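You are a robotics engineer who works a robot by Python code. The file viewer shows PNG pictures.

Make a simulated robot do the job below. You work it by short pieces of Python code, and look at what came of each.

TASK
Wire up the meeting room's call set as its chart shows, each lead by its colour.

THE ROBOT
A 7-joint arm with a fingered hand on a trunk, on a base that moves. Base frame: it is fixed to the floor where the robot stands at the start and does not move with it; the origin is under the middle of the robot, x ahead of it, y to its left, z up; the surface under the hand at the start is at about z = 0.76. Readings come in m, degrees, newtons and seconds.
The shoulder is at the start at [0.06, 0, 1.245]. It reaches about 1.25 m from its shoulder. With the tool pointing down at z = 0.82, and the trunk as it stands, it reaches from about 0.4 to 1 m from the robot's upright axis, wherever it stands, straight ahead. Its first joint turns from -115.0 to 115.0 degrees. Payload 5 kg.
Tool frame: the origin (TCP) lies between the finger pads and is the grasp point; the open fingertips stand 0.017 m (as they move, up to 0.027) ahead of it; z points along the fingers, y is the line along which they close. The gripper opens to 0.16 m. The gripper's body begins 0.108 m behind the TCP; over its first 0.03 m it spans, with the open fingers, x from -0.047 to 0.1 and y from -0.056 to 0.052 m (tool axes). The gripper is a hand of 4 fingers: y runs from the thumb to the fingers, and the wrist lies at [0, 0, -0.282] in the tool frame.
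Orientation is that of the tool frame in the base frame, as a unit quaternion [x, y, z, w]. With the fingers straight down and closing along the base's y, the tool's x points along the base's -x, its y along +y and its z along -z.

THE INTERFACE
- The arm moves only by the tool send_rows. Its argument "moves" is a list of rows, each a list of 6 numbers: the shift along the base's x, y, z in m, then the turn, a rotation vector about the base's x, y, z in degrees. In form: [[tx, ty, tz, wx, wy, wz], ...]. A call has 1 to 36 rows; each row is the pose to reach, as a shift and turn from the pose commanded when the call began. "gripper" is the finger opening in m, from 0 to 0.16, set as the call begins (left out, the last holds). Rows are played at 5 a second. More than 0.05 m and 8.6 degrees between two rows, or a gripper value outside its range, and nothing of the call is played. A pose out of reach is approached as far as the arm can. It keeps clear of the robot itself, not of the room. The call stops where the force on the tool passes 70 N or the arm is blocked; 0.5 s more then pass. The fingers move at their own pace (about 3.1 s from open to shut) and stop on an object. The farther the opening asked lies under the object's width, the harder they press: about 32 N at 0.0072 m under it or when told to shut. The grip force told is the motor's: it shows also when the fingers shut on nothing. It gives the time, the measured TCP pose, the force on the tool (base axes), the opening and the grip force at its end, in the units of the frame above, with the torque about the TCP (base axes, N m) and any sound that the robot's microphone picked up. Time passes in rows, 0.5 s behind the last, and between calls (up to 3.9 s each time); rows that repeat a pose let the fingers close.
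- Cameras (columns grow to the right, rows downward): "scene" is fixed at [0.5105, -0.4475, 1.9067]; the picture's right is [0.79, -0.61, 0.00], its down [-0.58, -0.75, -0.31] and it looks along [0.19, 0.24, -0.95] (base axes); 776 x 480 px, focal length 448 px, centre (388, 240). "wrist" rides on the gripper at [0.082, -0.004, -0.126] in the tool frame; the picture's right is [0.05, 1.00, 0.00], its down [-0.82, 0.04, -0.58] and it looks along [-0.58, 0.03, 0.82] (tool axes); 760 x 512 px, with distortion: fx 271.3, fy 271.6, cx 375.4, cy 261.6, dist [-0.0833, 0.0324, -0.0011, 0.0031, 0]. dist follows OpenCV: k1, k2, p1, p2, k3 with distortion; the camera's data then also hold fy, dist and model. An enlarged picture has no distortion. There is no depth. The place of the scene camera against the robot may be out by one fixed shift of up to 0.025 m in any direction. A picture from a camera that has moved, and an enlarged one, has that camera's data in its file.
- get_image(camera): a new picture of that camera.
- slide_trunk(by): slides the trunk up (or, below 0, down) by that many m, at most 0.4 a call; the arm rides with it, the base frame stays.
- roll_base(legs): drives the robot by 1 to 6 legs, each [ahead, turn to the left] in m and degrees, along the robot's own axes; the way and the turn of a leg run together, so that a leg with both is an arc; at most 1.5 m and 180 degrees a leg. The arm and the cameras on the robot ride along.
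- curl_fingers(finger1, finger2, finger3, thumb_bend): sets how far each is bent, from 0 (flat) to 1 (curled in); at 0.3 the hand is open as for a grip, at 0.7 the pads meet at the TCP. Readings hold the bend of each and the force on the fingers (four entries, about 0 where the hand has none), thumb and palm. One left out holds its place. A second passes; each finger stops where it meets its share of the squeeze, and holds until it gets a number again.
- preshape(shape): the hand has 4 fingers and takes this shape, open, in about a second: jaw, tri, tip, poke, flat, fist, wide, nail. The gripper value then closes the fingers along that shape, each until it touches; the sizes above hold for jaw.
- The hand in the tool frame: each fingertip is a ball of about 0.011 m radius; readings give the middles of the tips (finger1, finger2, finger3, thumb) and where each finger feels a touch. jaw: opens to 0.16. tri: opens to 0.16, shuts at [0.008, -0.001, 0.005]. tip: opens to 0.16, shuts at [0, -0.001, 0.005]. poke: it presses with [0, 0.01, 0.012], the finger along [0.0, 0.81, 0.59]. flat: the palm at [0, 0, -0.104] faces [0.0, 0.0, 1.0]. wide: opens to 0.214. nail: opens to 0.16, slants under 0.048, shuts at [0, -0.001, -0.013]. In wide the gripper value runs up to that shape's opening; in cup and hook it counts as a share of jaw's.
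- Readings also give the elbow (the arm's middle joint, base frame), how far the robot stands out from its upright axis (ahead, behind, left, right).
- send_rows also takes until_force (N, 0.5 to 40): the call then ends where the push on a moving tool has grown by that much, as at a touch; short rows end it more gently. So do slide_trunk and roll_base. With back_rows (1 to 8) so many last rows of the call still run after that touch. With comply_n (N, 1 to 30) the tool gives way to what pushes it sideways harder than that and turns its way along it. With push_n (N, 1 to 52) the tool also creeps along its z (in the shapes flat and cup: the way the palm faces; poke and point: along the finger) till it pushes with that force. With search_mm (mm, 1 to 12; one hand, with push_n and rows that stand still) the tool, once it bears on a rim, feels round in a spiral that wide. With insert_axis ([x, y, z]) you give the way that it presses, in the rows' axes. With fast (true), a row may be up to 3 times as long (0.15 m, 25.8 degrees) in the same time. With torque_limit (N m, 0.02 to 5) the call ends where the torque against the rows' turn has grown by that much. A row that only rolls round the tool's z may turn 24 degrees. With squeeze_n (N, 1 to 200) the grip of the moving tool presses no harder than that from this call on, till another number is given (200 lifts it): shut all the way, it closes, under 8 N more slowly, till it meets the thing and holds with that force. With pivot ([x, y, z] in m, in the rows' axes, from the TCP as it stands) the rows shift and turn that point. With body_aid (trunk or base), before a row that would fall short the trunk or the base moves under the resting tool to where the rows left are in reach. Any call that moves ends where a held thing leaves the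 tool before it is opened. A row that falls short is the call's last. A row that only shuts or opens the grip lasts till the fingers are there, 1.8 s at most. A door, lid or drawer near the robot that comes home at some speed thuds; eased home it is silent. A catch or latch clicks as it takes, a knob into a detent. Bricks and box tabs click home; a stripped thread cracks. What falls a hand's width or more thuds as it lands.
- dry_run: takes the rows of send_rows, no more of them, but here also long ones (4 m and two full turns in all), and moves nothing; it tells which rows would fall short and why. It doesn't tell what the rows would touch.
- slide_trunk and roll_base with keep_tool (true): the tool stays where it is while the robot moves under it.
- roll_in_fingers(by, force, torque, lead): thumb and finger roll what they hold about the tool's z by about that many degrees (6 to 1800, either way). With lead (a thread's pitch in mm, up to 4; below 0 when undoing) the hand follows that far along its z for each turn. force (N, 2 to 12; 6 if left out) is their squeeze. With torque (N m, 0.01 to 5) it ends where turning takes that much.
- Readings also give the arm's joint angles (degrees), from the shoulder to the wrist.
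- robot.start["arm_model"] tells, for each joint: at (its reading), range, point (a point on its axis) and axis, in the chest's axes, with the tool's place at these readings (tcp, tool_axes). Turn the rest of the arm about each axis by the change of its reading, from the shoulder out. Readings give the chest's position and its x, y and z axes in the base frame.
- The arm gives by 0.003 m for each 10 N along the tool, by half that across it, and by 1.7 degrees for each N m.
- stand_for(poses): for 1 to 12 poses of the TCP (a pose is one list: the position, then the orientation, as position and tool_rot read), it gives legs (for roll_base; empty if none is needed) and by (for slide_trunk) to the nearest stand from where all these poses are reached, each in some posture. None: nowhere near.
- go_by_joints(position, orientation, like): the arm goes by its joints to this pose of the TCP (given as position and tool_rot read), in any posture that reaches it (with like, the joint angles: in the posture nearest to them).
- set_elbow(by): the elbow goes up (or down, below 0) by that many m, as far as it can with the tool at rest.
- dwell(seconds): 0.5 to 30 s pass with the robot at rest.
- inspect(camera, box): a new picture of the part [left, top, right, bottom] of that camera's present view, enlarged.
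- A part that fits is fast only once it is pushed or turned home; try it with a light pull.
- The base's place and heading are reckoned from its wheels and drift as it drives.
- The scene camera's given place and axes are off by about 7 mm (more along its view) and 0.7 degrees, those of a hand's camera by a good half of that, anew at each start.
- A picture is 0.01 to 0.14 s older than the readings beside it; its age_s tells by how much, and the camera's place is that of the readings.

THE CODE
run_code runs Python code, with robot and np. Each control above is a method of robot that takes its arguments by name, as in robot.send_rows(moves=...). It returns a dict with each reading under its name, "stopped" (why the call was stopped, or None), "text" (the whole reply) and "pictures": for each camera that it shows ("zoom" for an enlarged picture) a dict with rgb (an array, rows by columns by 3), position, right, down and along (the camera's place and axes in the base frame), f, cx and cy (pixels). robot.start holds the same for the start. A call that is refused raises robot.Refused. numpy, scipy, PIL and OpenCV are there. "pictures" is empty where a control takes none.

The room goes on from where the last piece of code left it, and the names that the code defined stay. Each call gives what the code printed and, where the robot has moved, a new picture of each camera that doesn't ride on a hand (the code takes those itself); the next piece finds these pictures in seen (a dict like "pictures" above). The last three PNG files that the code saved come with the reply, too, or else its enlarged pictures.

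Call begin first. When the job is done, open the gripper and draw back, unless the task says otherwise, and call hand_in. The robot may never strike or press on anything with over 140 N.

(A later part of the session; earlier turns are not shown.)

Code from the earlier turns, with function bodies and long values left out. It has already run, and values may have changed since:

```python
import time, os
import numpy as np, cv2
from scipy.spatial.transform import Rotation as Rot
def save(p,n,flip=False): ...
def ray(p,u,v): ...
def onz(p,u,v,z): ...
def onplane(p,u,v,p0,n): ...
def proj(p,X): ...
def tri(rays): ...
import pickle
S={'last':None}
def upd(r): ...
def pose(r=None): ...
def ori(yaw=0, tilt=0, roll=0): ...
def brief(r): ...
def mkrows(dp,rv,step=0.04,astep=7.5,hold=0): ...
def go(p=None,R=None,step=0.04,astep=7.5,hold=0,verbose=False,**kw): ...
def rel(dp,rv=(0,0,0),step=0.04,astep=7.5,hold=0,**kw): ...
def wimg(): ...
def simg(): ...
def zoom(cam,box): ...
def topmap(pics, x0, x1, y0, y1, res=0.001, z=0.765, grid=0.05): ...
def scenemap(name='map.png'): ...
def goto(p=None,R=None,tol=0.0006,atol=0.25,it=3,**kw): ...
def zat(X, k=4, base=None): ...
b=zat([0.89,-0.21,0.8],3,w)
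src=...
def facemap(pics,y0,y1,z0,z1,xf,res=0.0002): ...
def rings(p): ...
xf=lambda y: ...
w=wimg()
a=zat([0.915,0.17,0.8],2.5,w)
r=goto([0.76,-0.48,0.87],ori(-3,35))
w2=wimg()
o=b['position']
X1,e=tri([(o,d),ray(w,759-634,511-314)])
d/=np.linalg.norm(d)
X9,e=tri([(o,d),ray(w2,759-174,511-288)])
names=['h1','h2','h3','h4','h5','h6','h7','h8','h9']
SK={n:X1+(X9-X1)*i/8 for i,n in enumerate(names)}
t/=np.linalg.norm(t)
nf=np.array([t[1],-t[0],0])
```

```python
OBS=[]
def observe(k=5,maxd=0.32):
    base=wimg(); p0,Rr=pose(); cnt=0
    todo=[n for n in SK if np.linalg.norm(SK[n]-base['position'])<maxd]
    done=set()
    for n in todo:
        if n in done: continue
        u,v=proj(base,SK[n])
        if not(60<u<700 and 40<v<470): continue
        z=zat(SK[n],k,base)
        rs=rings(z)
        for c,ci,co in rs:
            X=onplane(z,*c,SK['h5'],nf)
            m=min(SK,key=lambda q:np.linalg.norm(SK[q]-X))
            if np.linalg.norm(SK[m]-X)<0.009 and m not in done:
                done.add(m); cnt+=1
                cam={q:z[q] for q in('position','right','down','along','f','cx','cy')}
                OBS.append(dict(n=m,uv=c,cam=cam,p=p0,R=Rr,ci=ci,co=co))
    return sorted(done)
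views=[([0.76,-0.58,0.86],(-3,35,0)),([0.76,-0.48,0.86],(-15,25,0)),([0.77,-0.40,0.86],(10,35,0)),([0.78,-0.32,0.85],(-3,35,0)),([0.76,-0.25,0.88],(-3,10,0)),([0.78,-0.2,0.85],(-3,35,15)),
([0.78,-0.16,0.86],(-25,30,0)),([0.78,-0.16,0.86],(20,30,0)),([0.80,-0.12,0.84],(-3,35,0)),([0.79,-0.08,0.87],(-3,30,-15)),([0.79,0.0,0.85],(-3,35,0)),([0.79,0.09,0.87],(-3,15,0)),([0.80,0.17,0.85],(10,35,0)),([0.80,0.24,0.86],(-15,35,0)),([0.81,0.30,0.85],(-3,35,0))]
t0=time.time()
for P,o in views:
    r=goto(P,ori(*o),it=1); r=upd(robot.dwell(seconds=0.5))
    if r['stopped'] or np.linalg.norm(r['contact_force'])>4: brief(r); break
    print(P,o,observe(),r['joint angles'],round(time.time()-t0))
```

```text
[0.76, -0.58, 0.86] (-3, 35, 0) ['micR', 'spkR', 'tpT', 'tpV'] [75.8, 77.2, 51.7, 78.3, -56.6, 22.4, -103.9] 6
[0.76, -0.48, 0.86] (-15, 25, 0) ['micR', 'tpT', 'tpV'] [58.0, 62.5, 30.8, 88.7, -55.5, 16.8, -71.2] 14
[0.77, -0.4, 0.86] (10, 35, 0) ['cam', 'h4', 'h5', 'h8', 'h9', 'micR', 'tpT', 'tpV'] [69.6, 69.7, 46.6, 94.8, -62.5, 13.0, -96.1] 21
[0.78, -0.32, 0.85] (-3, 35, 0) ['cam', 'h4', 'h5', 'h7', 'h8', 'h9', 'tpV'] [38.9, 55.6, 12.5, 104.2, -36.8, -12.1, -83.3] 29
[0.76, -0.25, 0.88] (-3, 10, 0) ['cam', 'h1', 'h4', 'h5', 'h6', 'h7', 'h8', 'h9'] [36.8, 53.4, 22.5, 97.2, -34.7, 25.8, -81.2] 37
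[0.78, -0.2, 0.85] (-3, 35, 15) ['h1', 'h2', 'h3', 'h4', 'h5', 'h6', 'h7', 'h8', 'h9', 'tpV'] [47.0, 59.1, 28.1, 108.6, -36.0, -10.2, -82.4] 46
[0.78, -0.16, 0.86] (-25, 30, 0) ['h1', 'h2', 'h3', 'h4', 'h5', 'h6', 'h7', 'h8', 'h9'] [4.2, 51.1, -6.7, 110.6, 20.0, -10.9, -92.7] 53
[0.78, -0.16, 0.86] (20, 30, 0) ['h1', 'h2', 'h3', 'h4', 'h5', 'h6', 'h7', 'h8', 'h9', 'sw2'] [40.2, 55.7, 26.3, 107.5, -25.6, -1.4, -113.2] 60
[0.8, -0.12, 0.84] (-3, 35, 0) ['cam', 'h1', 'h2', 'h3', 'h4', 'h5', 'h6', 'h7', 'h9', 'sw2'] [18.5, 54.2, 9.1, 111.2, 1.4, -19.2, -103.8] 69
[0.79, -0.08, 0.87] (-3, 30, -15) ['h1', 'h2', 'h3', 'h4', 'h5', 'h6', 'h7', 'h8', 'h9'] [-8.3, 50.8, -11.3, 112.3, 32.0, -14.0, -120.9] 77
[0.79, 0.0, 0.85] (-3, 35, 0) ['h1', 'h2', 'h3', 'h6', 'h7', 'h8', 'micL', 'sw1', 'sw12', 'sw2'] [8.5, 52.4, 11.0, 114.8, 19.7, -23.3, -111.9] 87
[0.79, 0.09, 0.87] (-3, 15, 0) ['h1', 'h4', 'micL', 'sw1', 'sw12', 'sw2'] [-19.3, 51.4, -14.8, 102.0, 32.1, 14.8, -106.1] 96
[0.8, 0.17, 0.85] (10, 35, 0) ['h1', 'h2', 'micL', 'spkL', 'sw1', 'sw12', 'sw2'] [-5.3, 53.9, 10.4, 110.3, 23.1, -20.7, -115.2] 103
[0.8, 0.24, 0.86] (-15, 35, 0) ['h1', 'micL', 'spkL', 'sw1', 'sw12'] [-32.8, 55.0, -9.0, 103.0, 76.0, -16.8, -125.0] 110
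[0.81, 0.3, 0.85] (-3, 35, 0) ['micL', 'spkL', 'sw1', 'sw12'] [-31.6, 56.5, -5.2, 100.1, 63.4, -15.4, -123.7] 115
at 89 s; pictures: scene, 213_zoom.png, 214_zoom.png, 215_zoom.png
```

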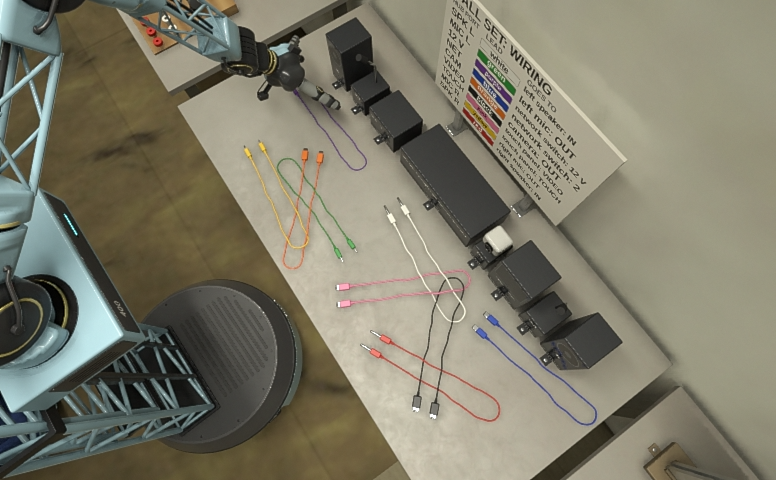

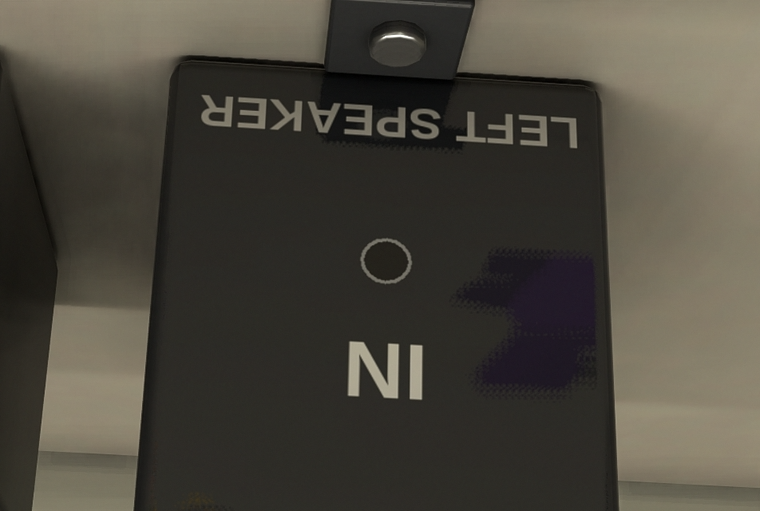

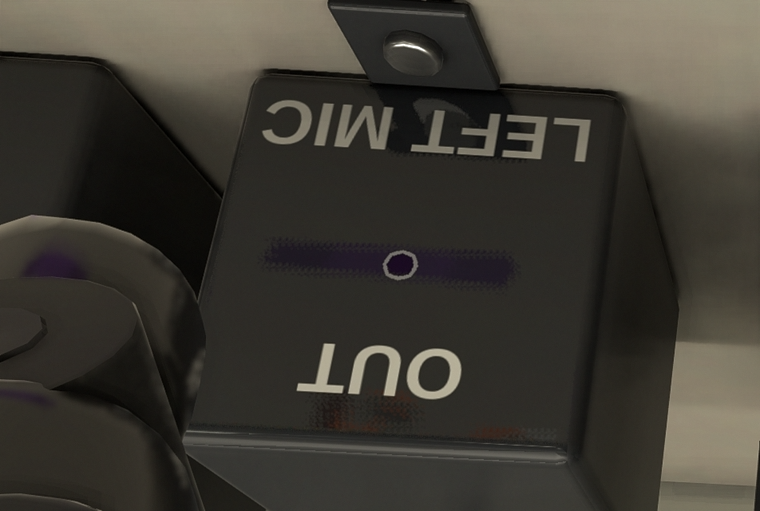

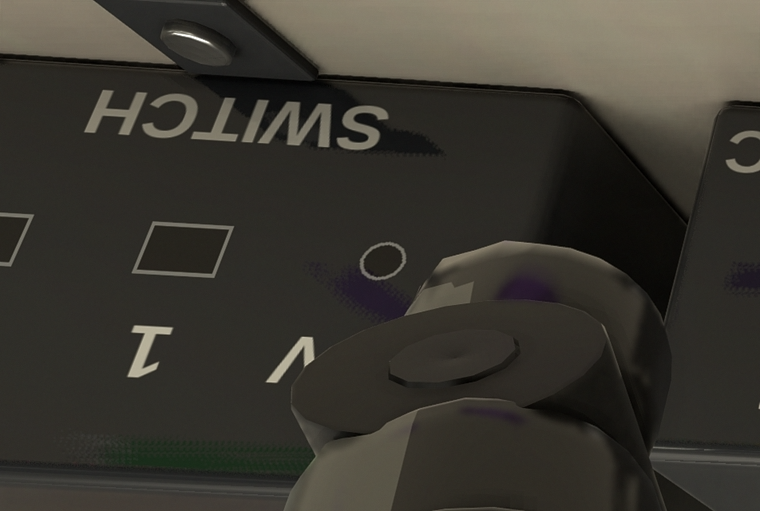

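```python
from scipy.optimize import least_squares
def camR(c):
    M=np.stack([c['right'],c['down'],c['along']],1); return Rot.from_matrix(M)
def corr(c,x):
    Rc=camR(c); M=(Rc*Rot.from_rotvec(x[3:6])).as_matrix()
    d=dict(c); d['position']=np.array(c['position'])+Rc.apply(x[:3]); d['right'],d['down'],d['along']=M[:,0],M[:,1],M[:,2]
    if len(x)>6:
        d['f']=c['f']*(1+x[6])
        if 'fy' in c: d['fy']=c['fy']*(1+x[6])
    return d
NM=list(SK)
def res(x,nc=6):
    P=dict(zip(NM,x[nc:].reshape(-1,3))); out=[]
    for o in OBS:
        c=corr(o['cam'],x[:nc]); dist=np.linalg.norm(P[o['n']]-c['position'])
        out+=list((proj(c,P[o['n']])-o['uv'])*dist/c['f']*1000)
    return np.array(out)
for nc in (6,7):
    x0=np.r_[np.zeros(nc),np.concatenate([SK[n] for n in NM])]
    s=least_squares(res,x0,args=(nc,),loss='soft_l1',f_scale=0.3,x_scale=0.001)
    print(nc,s.x[:3]*1000,np.degrees(s.x[3:6]),s.x[6],'rms mm',np.sqrt(np.mean(s.fun**2)),np.abs(s.fun).max())
    P=s.x[nc:].reshape(-1,3)
    if nc==6: s6=s
    for n,p in zip(NM,P): print(n,p,sum(o['n']==n for o in OBS))
# camera in tool frame by each view
seenp=set()
for i,o in enumerate(OBS):
    k=tuple(o['p'])
    if k in seenp: continue
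    seenp.add(k)
    idx=[j for j,q in enumerate(OBS) if tuple(q['p'])==k]
    print(o['R'].inv().apply(o['cam']['position']-o['p']),(o['R'].inv()*camR(o['cam'])).as_rotvec(degrees=True).round(2),s6.fun.reshape(-1,2)[idx].mean(0).round(2),s6.fun.reshape(-1,2)[idx].std(0).round(2))
```

```text
6 [1.177  3.1433 5.8109] [-0.0899  0.0589 -0.3814] 0.8650519771711576 rms mm 0.6792474564662487 3.0657057731312913
h1 [ 0.8651 -0.0282  0.8014] 10
h2 [ 0.8637 -0.0603  0.8013] 7
h3 [ 0.8612 -0.0926  0.8017] 6
h4 [ 0.8594 -0.1241  0.8013] 9
h5 [ 0.8573 -0.1563  0.8014] 8
h6 [ 0.8555 -0.1884  0.8017] 7
h7 [ 0.8533 -0.22    0.8017] 8
h8 [ 0.8518 -0.2523  0.8015] 8
h9 [ 0.8497 -0.2843  0.8014] 8
spkL [0.8813 0.3121 0.8027] 3
micL [0.8787 0.2076 0.8018] 5
sw12 [0.8734 0.1231 0.8019] 5
sw1 [0.8713 0.0883 0.802 ] 5
sw2 [0.8702 0.0537 0.8015] 5
cam [ 0.8452 -0.3557  0.8011] 4
tpV [ 0.8409 -0.4339  0.8016] 5
tpT [ 0.8384 -0.4778  0.8018] 3
micR [ 0.8336 -0.5605  0.8016] 3
spkR [ 0.8151 -0.645   0.81  ] 1
7 [1.1076 3.2013 5.0164] [-0.0781  0.0707 -0.3843] 0.003954416762950245 rms mm 0.6826878471875227 3.243290328835097
h1 [ 0.8652 -0.0282  0.8013] 10
h2 [ 0.8636 -0.0604  0.8013] 7
h3 [ 0.8613 -0.0926  0.8017] 6
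h4 [ 0.8596 -0.1242  0.8012] 9
h5 [ 0.8575 -0.1564  0.8013] 8
h6 [ 0.8556 -0.1884  0.8016] 7
h7 [ 0.8534 -0.2201  0.8017] 8
h8 [ 0.8519 -0.2523  0.8014] 8
h9 [ 0.8499 -0.2843  0.8013] 8
spkL [0.8814 0.3121 0.8027] 3
micL [0.8787 0.2076 0.8018] 5
sw12 [0.8735 0.123  0.8019] 5
sw1 [0.8714 0.0883 0.8019] 5
sw2 [0.8703 0.0537 0.8015] 5
cam [ 0.8452 -0.3556  0.8011] 4
tpV [ 0.8409 -0.4339  0.8015] 5
tpT [ 0.8385 -0.4778  0.8018] 3
micR [ 0.8336 -0.5605  0.8017] 3
spkR [ 0.8343 -0.6522  0.7991] 1
[ 0.0815 -0.003  -0.1263] [-28.14 -26.66  84.01] [ 0.04 -0.42] [0.05 0.28]
[ 0.0832 -0.0054 -0.1269] [-28.18 -26.55  83.91] [-0.34 -0.17] [0.36 0.16]
[ 0.0813 -0.0041 -0.1246] [-28.24 -26.73  84.09] [0.18 0.29] [0.26 0.24]
[ 0.0833 -0.0036 -0.1252] [-28.14 -26.59  84.09] [-1.45  0.42] [0.96 0.22]
[ 0.0819 -0.0043 -0.1231] [-28.24 -26.68  83.99] [-0.32  0.65] [0.15 0.23]
[ 0.0815 -0.0041 -0.1252] [-28.01 -26.73  84.01] [ 0.2  -0.12] [0.25 0.15]
[ 0.082  -0.0039 -0.1244] [-28.19 -26.84  84.07] [ 0.2  -0.22] [0.26 0.16]
[ 0.0812 -0.0039 -0.1248] [-27.98 -26.8   84.06] [ 0.7  -0.95] [0.22 0.23]
[ 0.0817 -0.004  -0.1257] [-28.1  -26.63  84.1 ] [-0.32  0.2 ] [0.28 0.2 ]
[ 0.0812 -0.0042 -0.1253] [-28.04 -26.79  84.11] [-0.06 -0.03] [0.22 0.12]
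[ 0.0831 -0.0044 -0.1256] [-28.28 -26.88  84.  ] [ 0.58 -0.32] [0.49 0.09]
[ 0.083  -0.0044 -0.1242] [-28.22 -26.68  84.03] [-0.21  0.03] [0.29 0.11]
[ 0.0833 -0.0025 -0.1234] [-28.2  -26.72  84.06] [-0.83  1.7 ] [0.62 0.57]
[ 0.0819 -0.0047 -0.1259] [-28.07 -26.72  84.19] [0.02 1.02] [0.23 0.56]
[ 0.0808 -0.005  -0.1266] [-28.28 -26.58  84.04] [ 0.37 -0.82] [0.39 0.29]
at 89 s; pictures: none, as the robot has not moved
```

```python
def cam_from_tcp(c,p,R,x):
    M=(R*Rot.from_rotvec(x[3:6])).as_matrix()
    d=dict(c); d['position']=p+R.apply(x[:3]); d['right'],d['down'],d['along']=M[:,0],M[:,1],M[:,2]
    return d
def res2(x):
    P=dict(zip(NM,x[6:].reshape(-1,3))); out=[]
    for o in OBS:
        c=cam_from_tcp(o['cam'],o['p'],o['R'],x[:6]); dist=np.linalg.norm(P[o['n']]-c['position'])
        out+=list((proj(c,P[o['n']])-o['uv'])*dist/c['f']*1000)
    return np.array(out)
x0=np.r_[0.082,-0.004,-0.125,np.radians([-28.15,-26.7,84.05]),np.concatenate([SK[n] for n in NM])]
s2=least_squares(res2,x0,loss='soft_l1',f_scale=0.3,x_scale=0.001)
print(s2.x[:3],np.degrees(s2.x[3:6]),np.sqrt(np.mean(s2.fun**2)),np.abs(s2.fun).max())
for n,p in zip(NM,s2.x[6:].reshape(-1,3)): print(n,p)
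seenp=set()
for i,o in enumerate(OBS):
    k=tuple(o['p'])
    if k in seenp: continue
    seenp.add(k)
    idx=[j for j,q in enumerate(OBS) if tuple(q['p'])==k]
    print(o['p'],s2.fun.reshape(-1,2)[idx].mean(0).round(2),s2.fun.reshape(-1,2)[idx].std(0).round(2))
for i in range(3):
    r=robot.get_image(camera='wrist'); print(r.keys(), r['pictures']['wrist']['position'],r['pictures']['wrist']['along']); r=upd(robot.dwell(seconds=0.5)); print(r['position'],r['tool_rot'],r['chest position'],r['joint angles'])
```

```text
[ 0.0764 -0.0031 -0.1203] [-28.2652 -27.0348  83.6298] 0.6292043768191842 2.632726833788439
h1 [ 0.8656 -0.0292  0.801 ]
h2 [ 0.8633 -0.0614  0.8012]
h3 [ 0.8621 -0.093   0.8007]
h4 [ 0.8603 -0.125   0.8006]
h5 [ 0.8585 -0.157   0.8004]
h6 [ 0.857  -0.1889  0.8003]
h7 [ 0.855  -0.2209  0.8004]
h8 [ 0.8532 -0.2529  0.8003]
h9 [ 0.8509 -0.285   0.8002]
spkL [0.885  0.3118 0.8002]
micL [0.8812 0.207  0.8005]
sw12 [0.8756 0.1218 0.8006]
sw1 [0.873  0.0867 0.8008]
sw2 [0.8703 0.0521 0.8016]
cam [ 0.8467 -0.3572  0.7999]
tpV [ 0.843  -0.4355  0.8   ]
tpT [ 0.8417 -0.4793  0.7994]
micR [ 0.8359 -0.5625  0.7997]
spkR [ 0.8407 -0.6563  0.7943]
[ 0.7606 -0.5801  0.8589] [ 0.18 -0.09] [0.27 0.07]
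[ 0.7604 -0.4797  0.8599] [-1.15 -0.42] [0.19 0.16]
[ 0.7705 -0.4     0.8606] [-0.01  0.68] [0.23 0.28]
[ 0.7791 -0.3204  0.8523] [-0.05 -1.27] [0.04 0.2 ]
[ 0.7583 -0.2493  0.8808] [-0.14  0.11] [0.35 0.15]
[ 0.7779 -0.1995  0.8495] [-0.04  0.13] [0.12 0.28]
[ 0.7813 -0.1606  0.8597] [0.74 0.02] [0.14 0.18]
[ 0.7804 -0.1597  0.8616] [ 0.01 -0.8 ] [0.18 0.14]
[ 0.7999 -0.1209  0.8399] [0.09 0.52] [0.09 0.2 ]
[ 0.7895 -0.0786  0.8703] [-0.29  0.43] [0.36 0.14]
[ 0.7916 -0.0003  0.8515] [-0.1  -0.23] [0.54 0.19]
[0.7914 0.0905 0.8704] [-0.59 -0.63] [0.38 0.27]
[0.7999 0.1697 0.8501] [ 0.21 -0.62] [0.57 0.57]
[0.8018 0.2404 0.859 ] [-1.    1.07] [0.99 0.45]
[0.8095 0.2999 0.8499] [0.55 1.29] [0.38 0.64]
dict_keys(['stopped', 'text', 'taken', 'pictures']) [0.6704 0.3017 0.9066] [ 0.9427 -0.0135 -0.3334]
[0.8095, 0.2999, 0.8499] [0.023, 0.953, -0.008, 0.303] [0.0004, 0.0004, 1.2461] [-31.6, 56.5, -5.2, 100.1, 63.4, -15.4, -123.7]
dict_keys(['stopped', 'text', 'taken', 'pictures']) [0.6705 0.3017 0.9066] [ 0.9427 -0.0135 -0.3334]
[0.8095, 0.3, 0.8498] [0.023, 0.953, -0.008, 0.303] [0.0004, 0.0004, 1.2461] [-31.6, 56.5, -5.2, 100.1, 63.4, -15.4, -123.7]
dict_keys(['stopped', 'text', 'taken', 'pictures']) [0.6704 0.3017 0.9065] [ 0.9427 -0.0135 -0.3334]
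[0.8095, 0.2999, 0.8498] [0.023, 0.953, -0.008, 0.303] [0.0004, 0.0004, 1.2461] [-31.6, 56.5, -5.2, 100.1, 63.4, -15.4, -123.7]
at 90 s; pictures: scene
```

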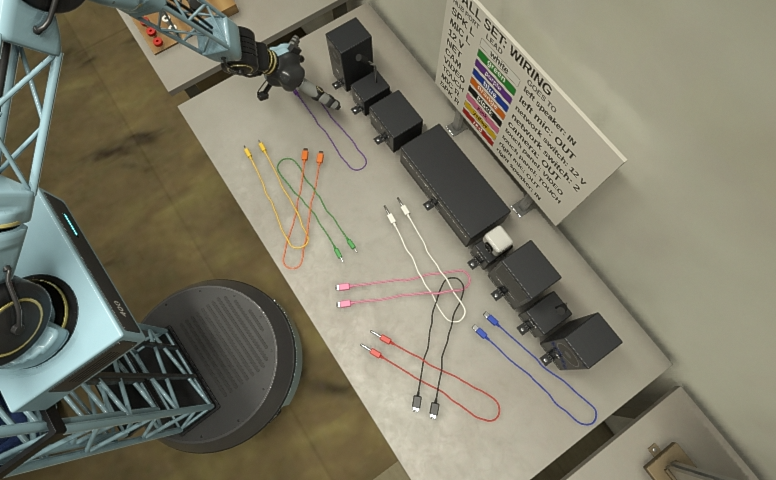

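```python
CT=np.mean([o['R'].inv().apply(o['cam']['position']-o['p']) for o in OBS],0)
CR=Rot.from_rotvec(np.mean([(o['R'].inv()*camR(o['cam'])).as_rotvec() for o in OBS],0))
print(CT,CR.as_rotvec(degrees=True))
def avgpose(c,p,R):
    # best tool pose from both the TCP reading and the camera's data
    R2=camR(c)*CR.inv(); Rm=R*Rot.from_rotvec(0.5*(R.inv()*R2).as_rotvec())
    return 0.5*(p+np.array(c['position'])-Rm.apply(CT)),Rm
def mkcam(c,p,R,x):
    M=(R*Rot.from_rotvec(x[3:6])).as_matrix()
    d=dict(c); d['position']=p+R.apply(x[:3]); d['right'],d['down'],d['along']=M[:,0],M[:,1],M[:,2]
    return d
VK=list(dict.fromkeys(tuple(o['p']) for o in OBS))
for o in OBS: o['ap']=avgpose(o['cam'],o['p'],o['R']); o['vi']=VK.index(tuple(o['p']))
def pts(x):
    x0,ang,z=x[6:9]; t=np.array([np.sin(ang),np.cos(ang),0]); O=np.array([x0,0,z])
    return {n:O+t*s for n,s in zip(NM,x[9:9+len(NM)])}
def res3(x):
    P=pts(x); dv=x[9+len(NM):].reshape(-1,6); out=[]
    for o in OBS:
        p,R=o['ap']; d=dv[o['vi']]
        c=mkcam(o['cam'],p+d[:3],Rot.from_rotvec(d[3:])*R,x[:6]); dist=np.linalg.norm(P[o['n']]-c['position'])
        out+=list((proj(c,P[o['n']])-o['uv'])*dist/c['f']/0.0001)
    return np.r_[out,(dv[:,:3]/0.0005).ravel(),(dv[:,3:]/np.radians(0.07)).ravel(),(x[:3]-CT)/0.004]
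x0=np.r_[s2.x[:6],0.867,np.radians(3),0.8005,[SK[n][1] for n in NM],np.zeros(6*len(VK))]
s3=least_squares(res3,x0,loss='soft_l1',f_scale=2,x_scale=0.001)
XC=s3.x[:6].copy(); print(XC[:3],np.degrees(XC[3:]),s3.x[6],np.degrees(s3.x[7]),s3.x[8]); n2=2*len(OBS)
print('rms mm',0.1*np.sqrt(np.mean(s3.fun[:n2]**2)),s3.x[9+len(NM):].reshape(-1,6).std(0)*[1e3,1e3,1e3,57,57,57])
print('sd',np.sqrt(np.diag(np.linalg.inv(s3.jac.T@s3.jac)))[:10])
SK=pts(s3.x); ANG=np.degrees(s3.x[7]); tf=np.array([np.sin(s3.x[7]),np.cos(s3.x[7]),0]); nf=np.array([tf[1],-tf[0],0])
for n in NM:
    o=[q for q in OBS if q['n']==n]; sz=[]
    for q in o:
        c=mkcam(q['cam'],*q['ap'],XC)
        Pi=np.array([onplane(c,*uv,SK[n],nf) for uv in q['ci']]); Po=np.array([onplane(c,*uv,SK[n],nf) for uv in q['co']])
        sz.append([np.ptp(Pi@tf),np.ptp(Pi[:,2]),np.ptp(Po@tf),np.ptp(Po[:,2])])
    print(n,SK[n],round(SK[n]@tf,4),(np.median(sz,0)*1000).round(1))
```

```text
[ 0.082 -0.004 -0.125] [-28.1437 -26.7244  84.0548]
[ 0.0762 -0.0027 -0.1209] [-28.149  -26.9469  83.5964] 0.8669950316000887 3.303708798470258 0.8009454512515887
rms mm 0.021472052151232365 [0.5158 0.2996 0.4223 0.0421 0.0122 0.0311]
sd [0.0008 0.0007 0.0009 0.0014 0.0015 0.0007 0.0007 0.0009 0.0009 0.0007]
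h1 [ 0.8653 -0.0288  0.8009] 0.0211 [7.8 7.7 9.  8.8]
h2 [ 0.8635 -0.0608  0.8009] -0.0109 [4.7 4.6 6.2 5.9]
h3 [ 0.8616 -0.0927  0.8009] -0.0429 [6.8 6.7 8.1 7.9]
h4 [ 0.8598 -0.1247  0.8009] -0.0749 [13.3  9.4 14.5 10.8]
h5 [ 0.858  -0.1567  0.8009] -0.107 [13.6  6.  14.8  7.1]
h6 [ 0.8561 -0.1886  0.8009] -0.139 [15.6  6.  16.8  7.1]
h7 [ 0.8543 -0.2206  0.8009] -0.171 [13.6  6.  14.8  7.1]
h8 [ 0.8524 -0.2525  0.8009] -0.203 [4.8 4.7 6.1 6. ]
h9 [ 0.8506 -0.2845  0.8009] -0.235 [7.8 7.7 9.  8.8]
spkL [0.885  0.3122 0.8009] 0.3627 [7.8 7.6 8.9 8.7]
micL [0.879  0.2075 0.8009] 0.2578 [4.8 4.6 6.1 5.9]
sw12 [0.8741 0.1227 0.8009] 0.1729 [6.9 6.8 8.  7.9]
sw1 [0.8721 0.0878 0.8009] 0.1379 [13.3  9.3 14.4 10.8]
sw2 [0.87   0.0529 0.8009] 0.103 [13.2  9.3 14.5 10.8]
cam [ 0.8464 -0.3565  0.8009] -0.3071 [13.6  6.  14.8  7.2]
tpV [ 0.8419 -0.4344  0.8009] -0.3852 [15.6  6.  16.8  7.1]
tpT [ 0.8394 -0.4784  0.8009] -0.4292 [13.6  6.  14.7  7.2]
micR [ 0.8346 -0.5612  0.8009] -0.5122 [4.7 4.6 6.1 6. ]
spkR [ 0.8294 -0.651   0.8009] -0.6022 [7.8 7.5 9.  8.7]
at 90 s; pictures: none, as the robot has not moved
```

```python
src='''
def fix(pic):
    p,R=pose(); pa,Ra=avgpose(pic,p,R); d=mkcam(pic,pa,Ra,XC); d['tcp']=pa; d['R']=Ra
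    return d
def wimg(): return fix(robot.get_image(camera='wrist')['pictures']['wrist'])
def zat(X,k=4,base=None):
    base=base or wimg()
    u,v=proj(base,X); w=760/k; h=512/k
    u=np.clip(u,w/2,760-w/2); v=np.clip(v,h/2,512-h/2)
    return fix(zoom('wrist',[u-w/2,v-h/2,u+w/2,v+h/2]))
def look(X,yaw=0,tilt=0,dist=0.22,roll=0,**kw):
    # put the camera's axis through X
    R=ori(yaw,tilt,roll); ax=R.apply(Rot.from_rotvec(XC[3:]).apply([0,0,1]))
    p=np.array(X)-ax*dist-R.apply(XC[:3])
    assert p[2]>0.80,p
    r=go(p,R,**kw); r=upd(robot.dwell(seconds=0.5)); return r
def mont(ims,cols=2,name='m.png',flip=False):
    ims=[(i['rgb'] if isinstance(i,dict) else i) for i in ims]
    if flip: ims=[i[::-1,::-1] for i in ims]
    h=max(i.shape[0] for i in ims); w=max(i.shape[1] for i in ims); rows=-(-len(ims)//cols)
    M=np.zeros((rows*h,cols*w,3),np.uint8)
    for k,i in enumerate(ims): M[k//cols*h:k//cols*h+i.shape[0],k%cols*w:k%cols*w+i.shape[1]]=i
    save(M,name)
'''
open('h6.py','w').write(src); exec(src)
pickle.dump(dict(XC=XC,CT=CT,CR=CR,SK=SK,ANG=ANG,tf=tf,nf=nf),open('cal.pkl','wb'))
go([0.76,0.3,0.9])
X=np.array([0.785,0.40,0.765])
look(X,0,-20,0.24); a=zat(X,3); brief(S['last'])
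look(X,0,25,0.25); b=zat(X,3); brief(S['last'])
mont([a,b],flip=True)
```

```text
t 95.2 p [0.7554 0.3968 0.858 ] z [-0.343 -0.002 -0.939] F [0.3, -0.6, -0.3] w 0.1597 g 0.0 stop None
t 97.5 p [0.6869 0.3949 0.8095] z [ 0.422 -0.001 -0.907] F [0.3, -0.2, 0.8] w 0.1597 g 0.0 stop None
at 97 s; pictures: scene, m.png
```

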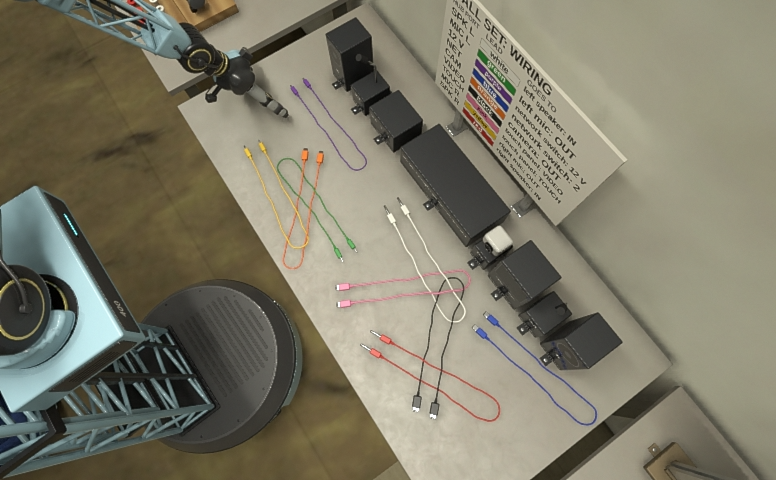

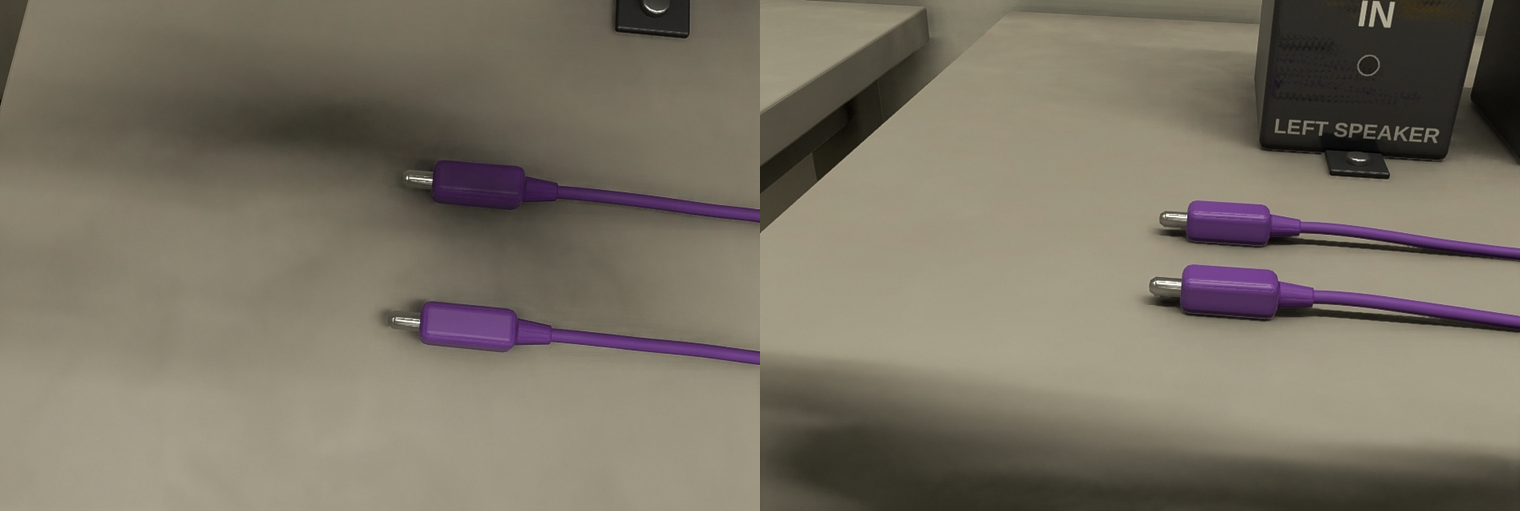

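```python
PV={'purple':[a,b]}
off=np.array([-0.034,-0.012,0])
PP=dict(yellow=[0.598,0.295],orange=[0.717,0.175],green=[0.628,-0.105],white=[0.80,-0.112],pink=[0.552,-0.205],red=[0.55,-0.36],black=[0.55,-0.545],blue=[0.79,-0.49])
go([0.68,0.39,0.88])
for n,xy in PP.items():
    X=np.r_[xy,0.766]+off
    look(X,0,-25,0.225); a=zat(X,4)
    go(pose()[0]+[0,0,0.02])
    yaw={'pink':-45,'black':45,'orange':-30}.get(n,0)
    look(X,yaw,25,0.245); b=zat(X,4)
    PV[n]=[a,b]; print(n,S['last']['joint angles'],S['last']['contact_force'])
    go(pose()[0]+[0,0,0.05])
mont(sum([PV[n] for n in ['yellow','orange','green']],[]),name='m1.png',flip=True)
mont(sum([PV[n] for n in ['white','pink','red']],[]),name='m2.png',flip=True)
mont(sum([PV[n] for n in ['black','blue']],[]),name='m3.png',flip=True)
```

```text
yellow [-31.2, 51.6, 12.7, 136.0, 43.8, -36.6, -94.7] [0.1, -0.5, 0.2]
orange [-45.0, 53.5, -15.8, 122.1, 64.6, -11.2, -88.2] [-0.5, 0.7, -0.5]
green [46.1, 55.9, 24.8, 142.8, 10.3, -37.6, -134.9] [0.4, 0.1, -0.4]
white [32.6, 54.3, 20.1, 122.2, 20.0, -19.1, -134.3] [-0.9, 0.4, -0.1]
pink [29.1, 54.4, 15.1, 146.5, 29.4, -48.3, -92.8] [-0.5, 0.2, 0.1]
red [83.6, 56.5, 28.5, 130.1, 1.3, -12.6, -160.3] [-0.7, -1.0, -1.1]
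black [100.4, 85.9, 62.8, 79.3, -52.6, 58.2, -172.6] [-0.5, 0.4, 0.2]
blue [76.6, 73.7, 44.6, 92.3, -70.2, 21.2, -88.9] [0.7, -0.6, -0.4]
at 156 s; pictures: scene, m1.png, m2.png, m3.png
```

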